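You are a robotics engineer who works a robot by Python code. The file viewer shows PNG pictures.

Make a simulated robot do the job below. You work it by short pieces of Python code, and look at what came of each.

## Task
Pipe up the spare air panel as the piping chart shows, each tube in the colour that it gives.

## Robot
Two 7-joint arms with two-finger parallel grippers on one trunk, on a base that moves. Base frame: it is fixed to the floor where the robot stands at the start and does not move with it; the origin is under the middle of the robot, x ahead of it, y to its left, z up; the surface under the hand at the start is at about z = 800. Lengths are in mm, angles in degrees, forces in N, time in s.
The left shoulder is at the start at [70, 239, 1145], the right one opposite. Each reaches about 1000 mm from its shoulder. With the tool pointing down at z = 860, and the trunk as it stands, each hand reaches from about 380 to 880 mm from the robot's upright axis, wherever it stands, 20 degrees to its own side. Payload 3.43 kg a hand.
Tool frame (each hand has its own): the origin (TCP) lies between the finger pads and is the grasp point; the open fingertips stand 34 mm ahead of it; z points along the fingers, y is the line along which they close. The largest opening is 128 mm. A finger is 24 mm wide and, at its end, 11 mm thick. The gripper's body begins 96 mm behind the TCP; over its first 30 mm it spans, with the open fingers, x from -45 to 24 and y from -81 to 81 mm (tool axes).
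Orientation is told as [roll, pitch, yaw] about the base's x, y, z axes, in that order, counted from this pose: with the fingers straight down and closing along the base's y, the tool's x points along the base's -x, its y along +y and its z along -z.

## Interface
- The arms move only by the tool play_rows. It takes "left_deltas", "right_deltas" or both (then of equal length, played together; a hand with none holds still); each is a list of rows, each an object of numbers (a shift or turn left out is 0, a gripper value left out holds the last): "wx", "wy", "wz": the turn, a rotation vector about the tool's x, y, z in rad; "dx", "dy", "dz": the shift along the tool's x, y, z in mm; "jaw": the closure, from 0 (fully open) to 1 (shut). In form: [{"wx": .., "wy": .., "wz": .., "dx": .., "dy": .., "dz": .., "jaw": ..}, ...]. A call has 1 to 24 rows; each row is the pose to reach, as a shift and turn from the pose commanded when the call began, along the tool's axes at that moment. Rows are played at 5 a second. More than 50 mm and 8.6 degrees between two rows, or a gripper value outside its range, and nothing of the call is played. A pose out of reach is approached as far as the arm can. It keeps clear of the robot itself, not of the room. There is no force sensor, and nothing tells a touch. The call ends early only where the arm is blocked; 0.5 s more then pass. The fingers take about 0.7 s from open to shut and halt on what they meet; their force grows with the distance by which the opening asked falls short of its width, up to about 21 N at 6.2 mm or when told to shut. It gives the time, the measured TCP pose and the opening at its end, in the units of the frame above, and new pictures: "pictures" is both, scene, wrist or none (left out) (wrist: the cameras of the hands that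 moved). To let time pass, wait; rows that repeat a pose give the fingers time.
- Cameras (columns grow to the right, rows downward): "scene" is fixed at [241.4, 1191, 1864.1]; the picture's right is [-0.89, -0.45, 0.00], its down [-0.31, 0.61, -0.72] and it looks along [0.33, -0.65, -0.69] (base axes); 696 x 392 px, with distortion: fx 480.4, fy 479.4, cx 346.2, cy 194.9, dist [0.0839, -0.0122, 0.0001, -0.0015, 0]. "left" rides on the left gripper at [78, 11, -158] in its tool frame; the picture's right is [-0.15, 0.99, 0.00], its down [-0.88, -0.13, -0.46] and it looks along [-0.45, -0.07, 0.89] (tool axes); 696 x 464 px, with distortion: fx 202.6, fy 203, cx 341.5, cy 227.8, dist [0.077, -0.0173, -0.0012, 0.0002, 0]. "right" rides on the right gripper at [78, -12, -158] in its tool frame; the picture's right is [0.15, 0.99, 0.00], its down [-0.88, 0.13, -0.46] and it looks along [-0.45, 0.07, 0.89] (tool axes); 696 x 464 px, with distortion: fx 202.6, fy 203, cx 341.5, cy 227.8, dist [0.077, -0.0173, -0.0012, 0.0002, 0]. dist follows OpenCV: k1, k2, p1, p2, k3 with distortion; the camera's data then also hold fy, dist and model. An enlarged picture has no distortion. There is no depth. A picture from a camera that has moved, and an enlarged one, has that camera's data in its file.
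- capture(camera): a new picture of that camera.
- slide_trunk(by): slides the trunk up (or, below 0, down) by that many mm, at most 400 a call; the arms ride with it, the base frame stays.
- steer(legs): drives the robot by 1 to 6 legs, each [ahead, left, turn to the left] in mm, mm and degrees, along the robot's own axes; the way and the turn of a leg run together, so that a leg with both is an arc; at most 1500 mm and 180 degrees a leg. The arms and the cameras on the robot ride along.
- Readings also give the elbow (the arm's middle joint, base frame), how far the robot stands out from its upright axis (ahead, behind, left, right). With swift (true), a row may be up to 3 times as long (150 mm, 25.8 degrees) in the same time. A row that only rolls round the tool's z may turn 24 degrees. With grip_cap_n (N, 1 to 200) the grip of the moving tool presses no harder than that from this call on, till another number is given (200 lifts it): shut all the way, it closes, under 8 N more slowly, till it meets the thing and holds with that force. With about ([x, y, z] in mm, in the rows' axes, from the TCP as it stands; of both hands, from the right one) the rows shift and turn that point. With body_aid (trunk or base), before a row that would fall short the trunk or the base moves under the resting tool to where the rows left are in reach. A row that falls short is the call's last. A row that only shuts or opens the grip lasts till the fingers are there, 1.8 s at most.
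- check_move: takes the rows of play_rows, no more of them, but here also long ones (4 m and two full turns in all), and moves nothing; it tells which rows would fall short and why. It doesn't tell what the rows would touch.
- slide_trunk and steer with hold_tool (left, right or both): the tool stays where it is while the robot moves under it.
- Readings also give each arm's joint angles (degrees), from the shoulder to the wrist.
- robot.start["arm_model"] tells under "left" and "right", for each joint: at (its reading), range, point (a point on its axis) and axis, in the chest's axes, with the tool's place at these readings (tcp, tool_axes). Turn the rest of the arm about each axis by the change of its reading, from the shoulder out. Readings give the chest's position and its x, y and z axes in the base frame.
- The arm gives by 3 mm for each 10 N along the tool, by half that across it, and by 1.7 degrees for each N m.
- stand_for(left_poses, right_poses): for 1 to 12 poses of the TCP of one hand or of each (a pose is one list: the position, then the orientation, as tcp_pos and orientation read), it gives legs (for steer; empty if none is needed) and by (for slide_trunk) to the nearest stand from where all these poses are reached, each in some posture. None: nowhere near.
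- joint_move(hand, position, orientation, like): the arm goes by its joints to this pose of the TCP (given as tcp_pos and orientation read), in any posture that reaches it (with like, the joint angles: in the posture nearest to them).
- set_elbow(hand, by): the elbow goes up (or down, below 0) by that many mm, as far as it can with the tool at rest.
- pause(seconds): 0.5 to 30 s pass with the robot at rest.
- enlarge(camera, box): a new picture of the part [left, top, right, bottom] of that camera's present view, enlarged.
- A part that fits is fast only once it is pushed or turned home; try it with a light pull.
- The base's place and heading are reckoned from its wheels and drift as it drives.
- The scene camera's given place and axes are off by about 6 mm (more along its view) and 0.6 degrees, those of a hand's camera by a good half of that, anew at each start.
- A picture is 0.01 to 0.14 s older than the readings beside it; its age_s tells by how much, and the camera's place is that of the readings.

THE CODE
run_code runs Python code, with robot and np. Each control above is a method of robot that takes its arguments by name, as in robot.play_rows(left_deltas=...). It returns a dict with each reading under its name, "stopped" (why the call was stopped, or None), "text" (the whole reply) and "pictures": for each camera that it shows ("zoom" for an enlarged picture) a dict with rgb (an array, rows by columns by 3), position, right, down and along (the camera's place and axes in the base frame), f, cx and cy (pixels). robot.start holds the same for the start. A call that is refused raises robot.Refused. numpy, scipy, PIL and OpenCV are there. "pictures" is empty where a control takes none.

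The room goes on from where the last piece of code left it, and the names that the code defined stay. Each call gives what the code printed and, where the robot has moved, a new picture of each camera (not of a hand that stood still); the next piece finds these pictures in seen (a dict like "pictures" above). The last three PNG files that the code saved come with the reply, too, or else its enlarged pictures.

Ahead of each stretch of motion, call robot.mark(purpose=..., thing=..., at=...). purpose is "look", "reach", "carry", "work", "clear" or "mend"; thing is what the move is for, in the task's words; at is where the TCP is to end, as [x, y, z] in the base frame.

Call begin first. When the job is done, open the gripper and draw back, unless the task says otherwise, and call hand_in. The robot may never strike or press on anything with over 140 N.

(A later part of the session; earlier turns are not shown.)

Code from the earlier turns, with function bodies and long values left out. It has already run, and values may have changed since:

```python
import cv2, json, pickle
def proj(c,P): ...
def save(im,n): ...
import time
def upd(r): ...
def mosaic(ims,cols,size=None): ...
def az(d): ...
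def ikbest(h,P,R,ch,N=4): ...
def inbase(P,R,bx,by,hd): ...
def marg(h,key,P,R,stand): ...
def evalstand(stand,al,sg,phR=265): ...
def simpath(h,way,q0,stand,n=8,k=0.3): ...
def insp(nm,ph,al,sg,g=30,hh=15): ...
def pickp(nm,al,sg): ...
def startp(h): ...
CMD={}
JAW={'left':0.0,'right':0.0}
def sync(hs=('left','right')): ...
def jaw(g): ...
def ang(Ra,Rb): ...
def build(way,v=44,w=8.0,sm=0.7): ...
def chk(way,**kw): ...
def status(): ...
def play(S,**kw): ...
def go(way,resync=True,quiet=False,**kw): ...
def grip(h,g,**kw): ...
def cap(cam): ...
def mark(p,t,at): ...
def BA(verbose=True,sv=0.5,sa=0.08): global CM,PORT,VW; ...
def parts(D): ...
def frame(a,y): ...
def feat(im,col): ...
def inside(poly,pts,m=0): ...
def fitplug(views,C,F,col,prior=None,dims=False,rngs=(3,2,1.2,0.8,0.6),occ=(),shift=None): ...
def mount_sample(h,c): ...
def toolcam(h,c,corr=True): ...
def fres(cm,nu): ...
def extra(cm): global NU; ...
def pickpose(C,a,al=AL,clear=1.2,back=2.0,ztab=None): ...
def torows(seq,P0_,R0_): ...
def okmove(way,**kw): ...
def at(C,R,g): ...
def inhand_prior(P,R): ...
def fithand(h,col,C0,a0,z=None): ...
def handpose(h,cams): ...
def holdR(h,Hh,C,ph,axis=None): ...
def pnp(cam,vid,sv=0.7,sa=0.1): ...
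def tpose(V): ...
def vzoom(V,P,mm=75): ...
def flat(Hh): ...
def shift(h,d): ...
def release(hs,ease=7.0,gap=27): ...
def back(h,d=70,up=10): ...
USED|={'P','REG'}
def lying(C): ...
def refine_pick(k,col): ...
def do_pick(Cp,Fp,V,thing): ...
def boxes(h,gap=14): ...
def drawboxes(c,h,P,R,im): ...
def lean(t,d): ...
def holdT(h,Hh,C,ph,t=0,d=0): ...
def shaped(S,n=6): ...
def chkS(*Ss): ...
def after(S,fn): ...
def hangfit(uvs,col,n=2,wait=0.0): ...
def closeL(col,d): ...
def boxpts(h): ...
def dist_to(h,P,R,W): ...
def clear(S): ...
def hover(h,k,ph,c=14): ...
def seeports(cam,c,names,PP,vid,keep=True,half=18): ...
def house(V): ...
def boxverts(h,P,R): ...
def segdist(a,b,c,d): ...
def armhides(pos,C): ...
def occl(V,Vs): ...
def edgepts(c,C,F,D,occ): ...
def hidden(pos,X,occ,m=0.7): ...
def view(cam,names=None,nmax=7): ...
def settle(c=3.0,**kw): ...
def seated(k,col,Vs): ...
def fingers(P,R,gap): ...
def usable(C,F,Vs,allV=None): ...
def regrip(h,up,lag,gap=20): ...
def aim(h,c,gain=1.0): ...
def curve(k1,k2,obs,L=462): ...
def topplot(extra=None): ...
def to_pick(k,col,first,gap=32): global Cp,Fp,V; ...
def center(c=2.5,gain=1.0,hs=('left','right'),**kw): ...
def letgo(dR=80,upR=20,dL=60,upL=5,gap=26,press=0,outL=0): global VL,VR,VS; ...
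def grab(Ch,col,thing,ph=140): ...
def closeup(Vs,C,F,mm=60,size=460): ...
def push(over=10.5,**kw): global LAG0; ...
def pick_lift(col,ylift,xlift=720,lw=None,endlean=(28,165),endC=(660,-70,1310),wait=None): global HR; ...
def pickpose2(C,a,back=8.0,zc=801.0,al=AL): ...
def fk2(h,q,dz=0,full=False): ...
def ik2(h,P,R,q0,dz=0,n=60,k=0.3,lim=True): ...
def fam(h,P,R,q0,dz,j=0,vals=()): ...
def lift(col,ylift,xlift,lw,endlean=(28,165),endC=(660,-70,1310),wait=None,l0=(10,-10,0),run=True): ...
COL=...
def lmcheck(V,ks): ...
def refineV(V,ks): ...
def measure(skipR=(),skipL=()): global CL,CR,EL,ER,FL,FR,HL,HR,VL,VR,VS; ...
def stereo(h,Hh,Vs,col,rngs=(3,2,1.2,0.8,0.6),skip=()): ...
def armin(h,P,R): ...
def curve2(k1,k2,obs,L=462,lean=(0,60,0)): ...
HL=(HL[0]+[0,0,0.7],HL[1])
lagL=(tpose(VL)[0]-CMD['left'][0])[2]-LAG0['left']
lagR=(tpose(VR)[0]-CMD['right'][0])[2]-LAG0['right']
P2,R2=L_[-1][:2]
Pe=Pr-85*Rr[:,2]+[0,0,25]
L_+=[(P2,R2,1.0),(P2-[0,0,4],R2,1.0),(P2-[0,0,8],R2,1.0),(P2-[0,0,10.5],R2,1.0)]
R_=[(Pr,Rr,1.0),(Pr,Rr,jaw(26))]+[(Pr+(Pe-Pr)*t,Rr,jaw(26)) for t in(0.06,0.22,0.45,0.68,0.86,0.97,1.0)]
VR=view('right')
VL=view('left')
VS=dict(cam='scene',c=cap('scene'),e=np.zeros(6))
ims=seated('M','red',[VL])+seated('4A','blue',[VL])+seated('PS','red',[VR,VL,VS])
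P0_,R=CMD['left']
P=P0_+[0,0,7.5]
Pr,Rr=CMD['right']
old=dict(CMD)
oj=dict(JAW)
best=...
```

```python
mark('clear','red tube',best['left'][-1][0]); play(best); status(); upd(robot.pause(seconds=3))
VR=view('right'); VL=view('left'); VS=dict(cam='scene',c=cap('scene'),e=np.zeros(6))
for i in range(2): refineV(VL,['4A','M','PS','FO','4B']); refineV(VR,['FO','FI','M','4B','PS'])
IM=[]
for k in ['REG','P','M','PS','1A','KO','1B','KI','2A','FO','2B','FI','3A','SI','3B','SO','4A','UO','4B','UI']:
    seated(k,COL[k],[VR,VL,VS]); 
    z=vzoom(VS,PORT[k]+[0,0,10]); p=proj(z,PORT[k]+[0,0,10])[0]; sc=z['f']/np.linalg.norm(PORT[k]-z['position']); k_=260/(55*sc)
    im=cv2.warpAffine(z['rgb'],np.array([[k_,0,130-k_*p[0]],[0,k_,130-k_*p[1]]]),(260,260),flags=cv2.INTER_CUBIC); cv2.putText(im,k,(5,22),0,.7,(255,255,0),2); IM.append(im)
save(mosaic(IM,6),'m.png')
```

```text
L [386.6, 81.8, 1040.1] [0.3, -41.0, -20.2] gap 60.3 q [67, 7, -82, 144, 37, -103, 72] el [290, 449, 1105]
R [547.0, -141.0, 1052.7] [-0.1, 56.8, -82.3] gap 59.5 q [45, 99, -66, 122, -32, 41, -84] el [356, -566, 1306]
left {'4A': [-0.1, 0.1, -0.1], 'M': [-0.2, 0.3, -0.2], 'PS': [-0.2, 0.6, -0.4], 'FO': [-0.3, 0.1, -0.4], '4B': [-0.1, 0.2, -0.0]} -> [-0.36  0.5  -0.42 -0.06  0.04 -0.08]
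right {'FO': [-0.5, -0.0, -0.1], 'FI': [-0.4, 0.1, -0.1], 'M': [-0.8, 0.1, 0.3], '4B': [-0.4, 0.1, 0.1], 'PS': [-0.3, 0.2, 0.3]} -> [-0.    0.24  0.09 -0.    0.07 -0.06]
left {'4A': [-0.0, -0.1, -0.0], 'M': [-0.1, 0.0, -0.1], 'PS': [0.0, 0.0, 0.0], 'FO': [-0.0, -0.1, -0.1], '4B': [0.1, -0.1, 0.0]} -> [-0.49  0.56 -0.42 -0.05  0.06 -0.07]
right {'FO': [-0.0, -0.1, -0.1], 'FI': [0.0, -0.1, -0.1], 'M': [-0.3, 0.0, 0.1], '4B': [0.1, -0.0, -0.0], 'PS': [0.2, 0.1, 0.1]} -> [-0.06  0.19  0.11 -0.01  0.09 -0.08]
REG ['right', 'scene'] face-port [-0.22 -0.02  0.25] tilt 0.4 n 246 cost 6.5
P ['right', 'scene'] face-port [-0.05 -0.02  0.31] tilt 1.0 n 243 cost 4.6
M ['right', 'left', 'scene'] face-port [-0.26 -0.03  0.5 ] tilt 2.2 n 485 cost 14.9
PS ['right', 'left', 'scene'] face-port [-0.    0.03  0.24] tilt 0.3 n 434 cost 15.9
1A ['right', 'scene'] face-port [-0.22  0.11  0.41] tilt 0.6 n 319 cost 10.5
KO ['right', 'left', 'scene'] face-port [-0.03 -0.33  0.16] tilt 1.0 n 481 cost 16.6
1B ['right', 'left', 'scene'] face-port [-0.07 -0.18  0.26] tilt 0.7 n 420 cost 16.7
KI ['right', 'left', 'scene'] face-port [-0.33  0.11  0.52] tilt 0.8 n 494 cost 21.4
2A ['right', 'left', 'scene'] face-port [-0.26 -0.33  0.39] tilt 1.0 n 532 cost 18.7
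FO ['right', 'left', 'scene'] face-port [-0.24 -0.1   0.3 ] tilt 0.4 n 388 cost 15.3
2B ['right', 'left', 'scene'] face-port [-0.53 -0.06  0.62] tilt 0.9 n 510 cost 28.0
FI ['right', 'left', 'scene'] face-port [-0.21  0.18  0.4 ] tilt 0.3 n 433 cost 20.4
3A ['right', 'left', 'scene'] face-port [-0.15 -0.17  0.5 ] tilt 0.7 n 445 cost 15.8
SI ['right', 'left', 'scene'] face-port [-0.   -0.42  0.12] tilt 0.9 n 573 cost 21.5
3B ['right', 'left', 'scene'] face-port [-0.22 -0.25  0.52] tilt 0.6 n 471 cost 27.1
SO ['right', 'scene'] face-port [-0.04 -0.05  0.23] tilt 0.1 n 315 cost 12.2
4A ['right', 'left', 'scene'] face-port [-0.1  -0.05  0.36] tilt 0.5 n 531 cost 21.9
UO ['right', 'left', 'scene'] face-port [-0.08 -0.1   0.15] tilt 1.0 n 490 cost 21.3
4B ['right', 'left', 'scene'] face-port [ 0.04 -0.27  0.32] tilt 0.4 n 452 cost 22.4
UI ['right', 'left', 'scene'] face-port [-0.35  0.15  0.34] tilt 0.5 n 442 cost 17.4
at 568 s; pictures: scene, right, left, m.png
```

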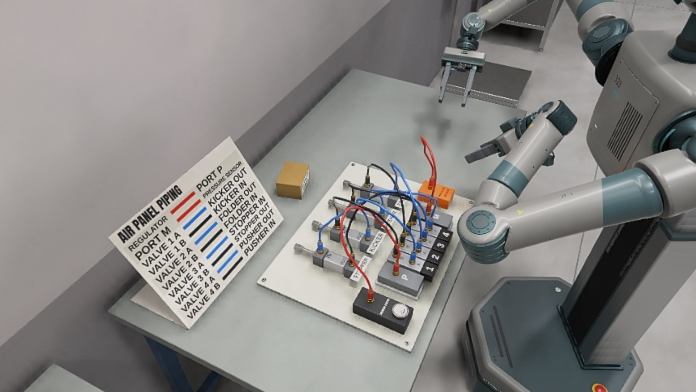

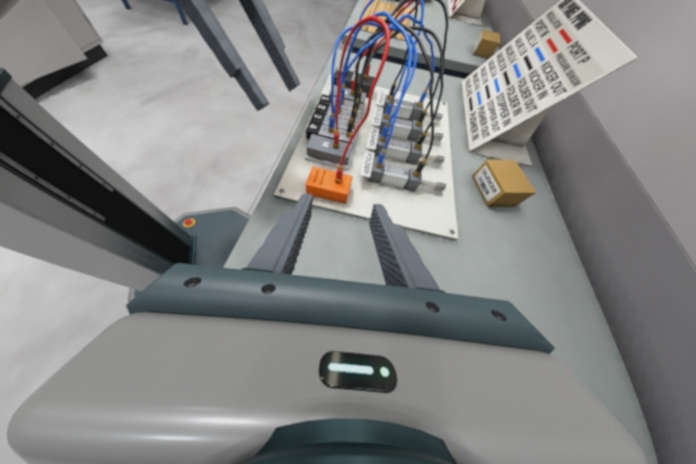

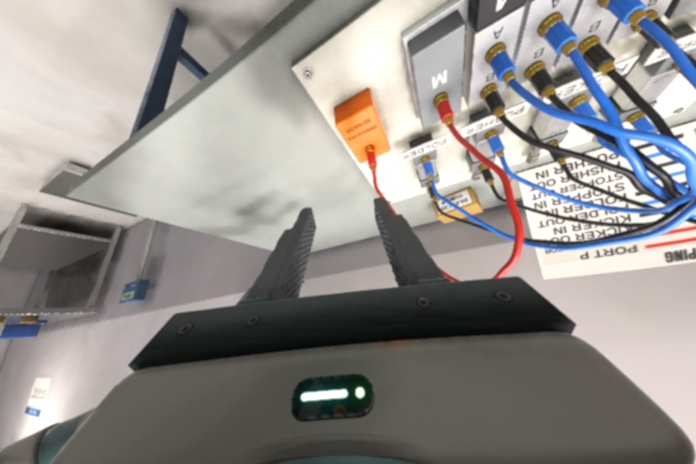

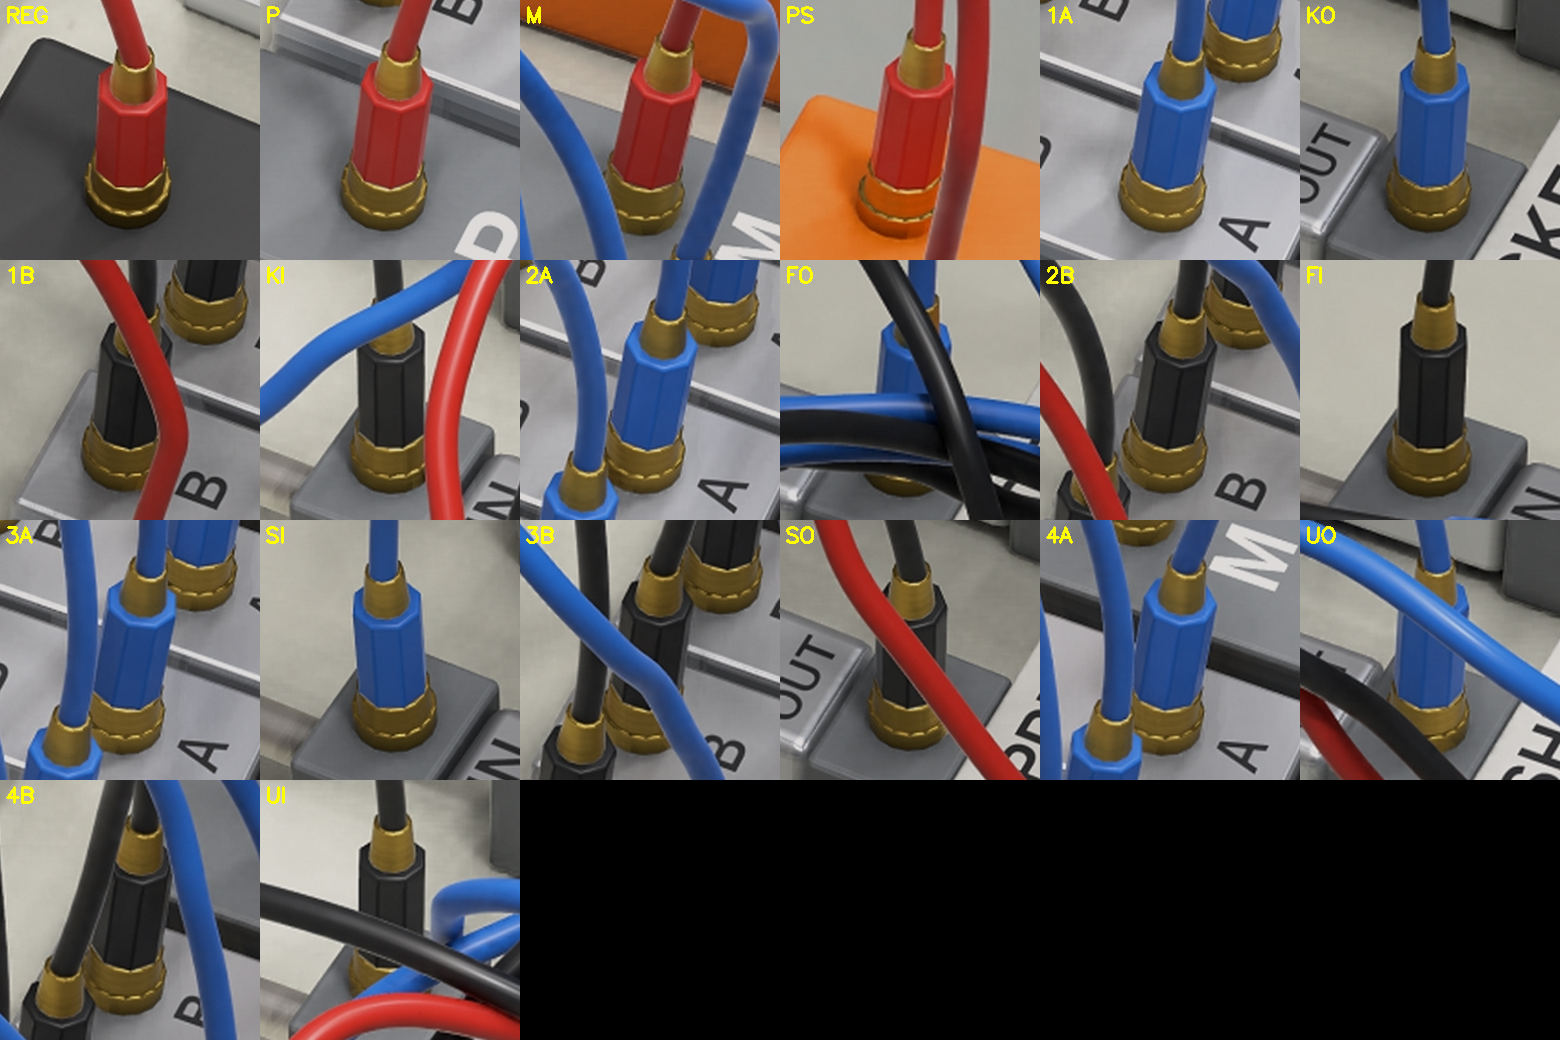

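```python
upd(robot.pause(seconds=20))
for V_ in (VR,VL): V_['c']=cap(V_['cam'])
VS['c']=cap('scene')
for k in ['M','PS','2B','FI','2A','FO','3A','3B','KI','P']: seated(k,COL[k],[VR,VL,VS])
r=robot.enlarge(camera='scene',box=[100,130,300,335]); a=r['pictures']['zoom']['rgb']; save(cv2.resize(a,None,fx=1.8,fy=1.8,interpolation=cv2.INTER_CUBIC),'m.png')
r=robot.enlarge(camera='scene',box=[270,125,480,345]); a=r['pictures']['zoom']['rgb']; save(cv2.resize(a,None,fx=1.8,fy=1.8,interpolation=cv2.INTER_CUBIC),'m2.png')
```

```text
M ['right', 'left', 'scene'] face-port [-0.26 -0.01  0.52] tilt 2.2 n 486 cost 15.4
PS ['right', 'left', 'scene'] face-port [0.   0.04 0.25] tilt 0.3 n 434 cost 16.1
2B ['right', 'left', 'scene'] face-port [-0.51 -0.05  0.63] tilt 0.9 n 497 cost 27.6
FI ['right', 'left', 'scene'] face-port [-0.21  0.18  0.42] tilt 0.2 n 434 cost 20.6
2A ['right', 'left', 'scene'] face-port [-0.26 -0.32  0.38] tilt 1.0 n 532 cost 18.8
FO ['right', 'left', 'scene'] face-port [-0.25 -0.09  0.31] tilt 0.4 n 390 cost 15.2
3A ['right', 'left', 'scene'] face-port [-0.14 -0.16  0.49] tilt 0.7 n 444 cost 16.0
3B ['right', 'left', 'scene'] face-port [-0.18  0.08  0.33] tilt 0.6 n 453 cost 21.2
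KI ['right', 'left', 'scene'] face-port [-0.24 -0.04  0.55] tilt 0.6 n 489 cost 20.6
P ['right', 'scene'] face-port [-0.05 -0.    0.35] tilt 1.0 n 243 cost 4.6
at 588 s; pictures: scene, m.png, m2.png
```

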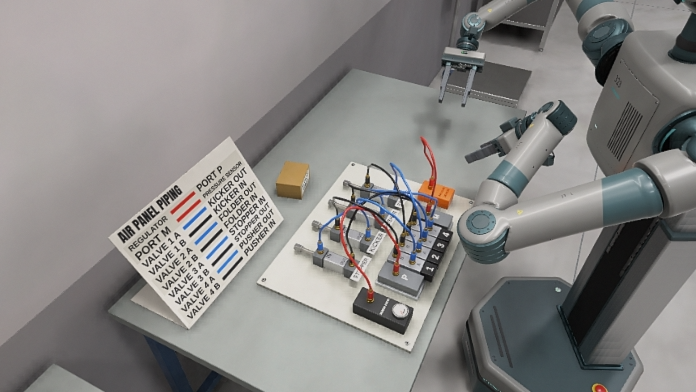

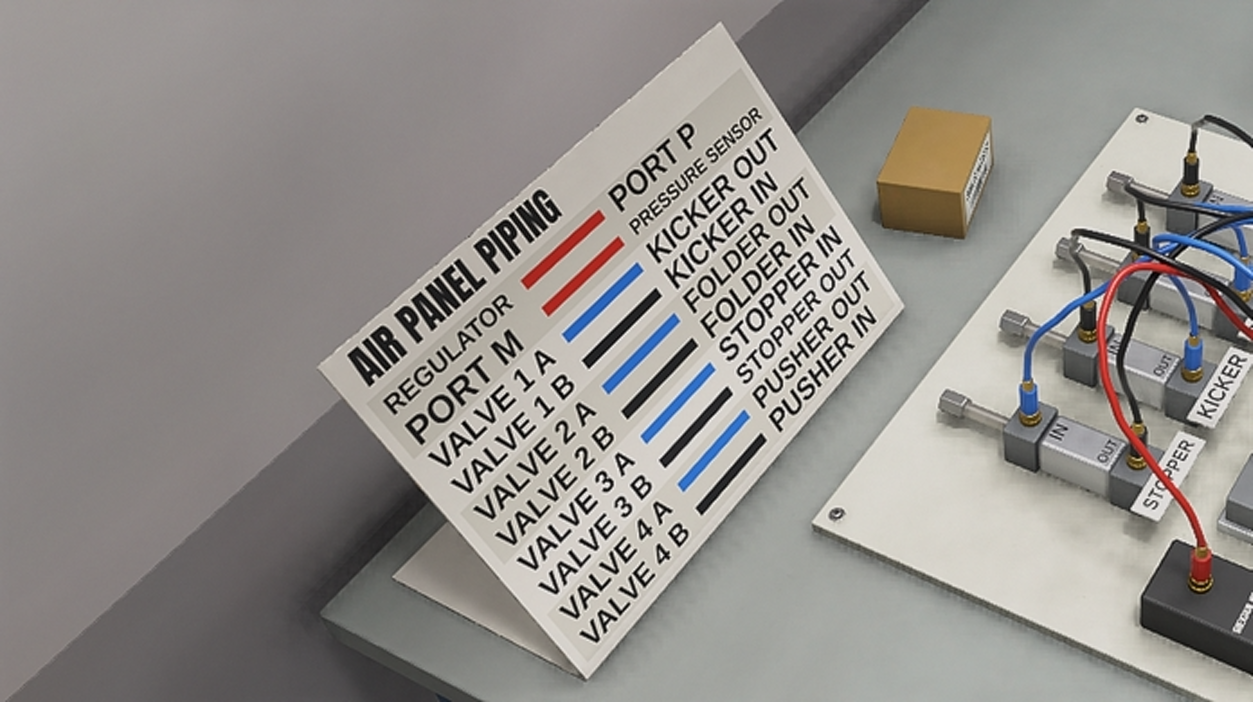

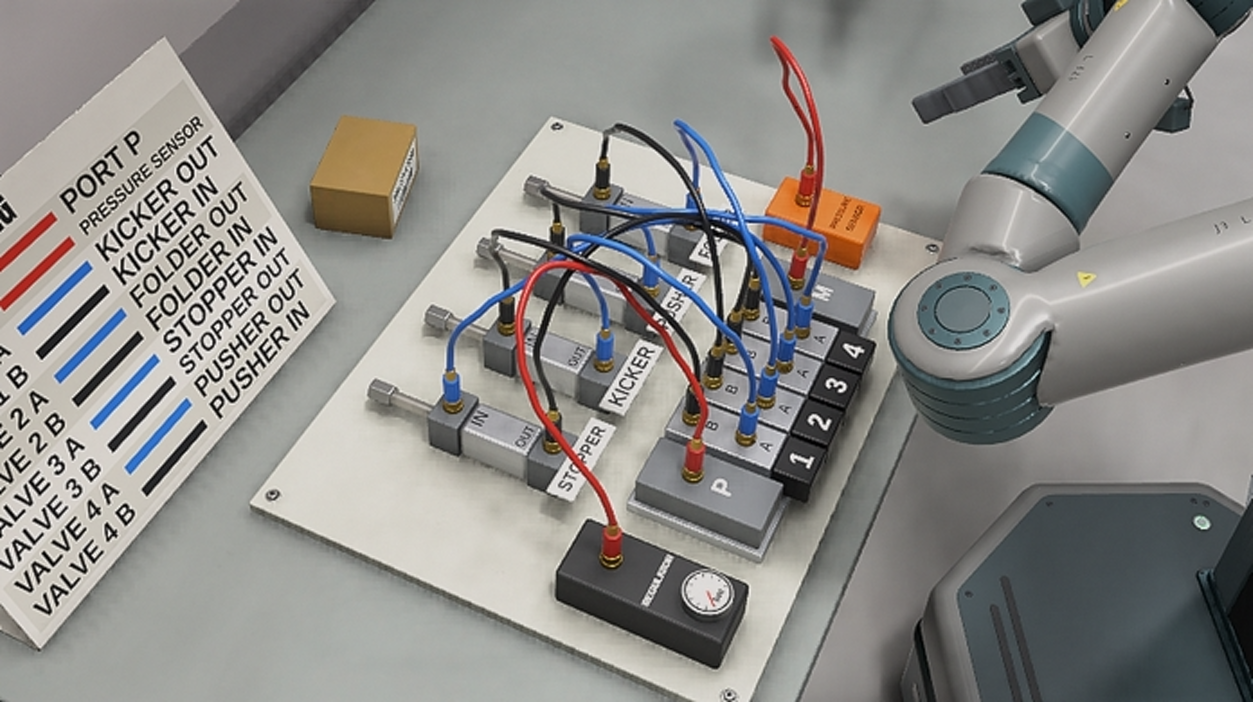

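Request:
hand_in()

```text
Handed in.
```

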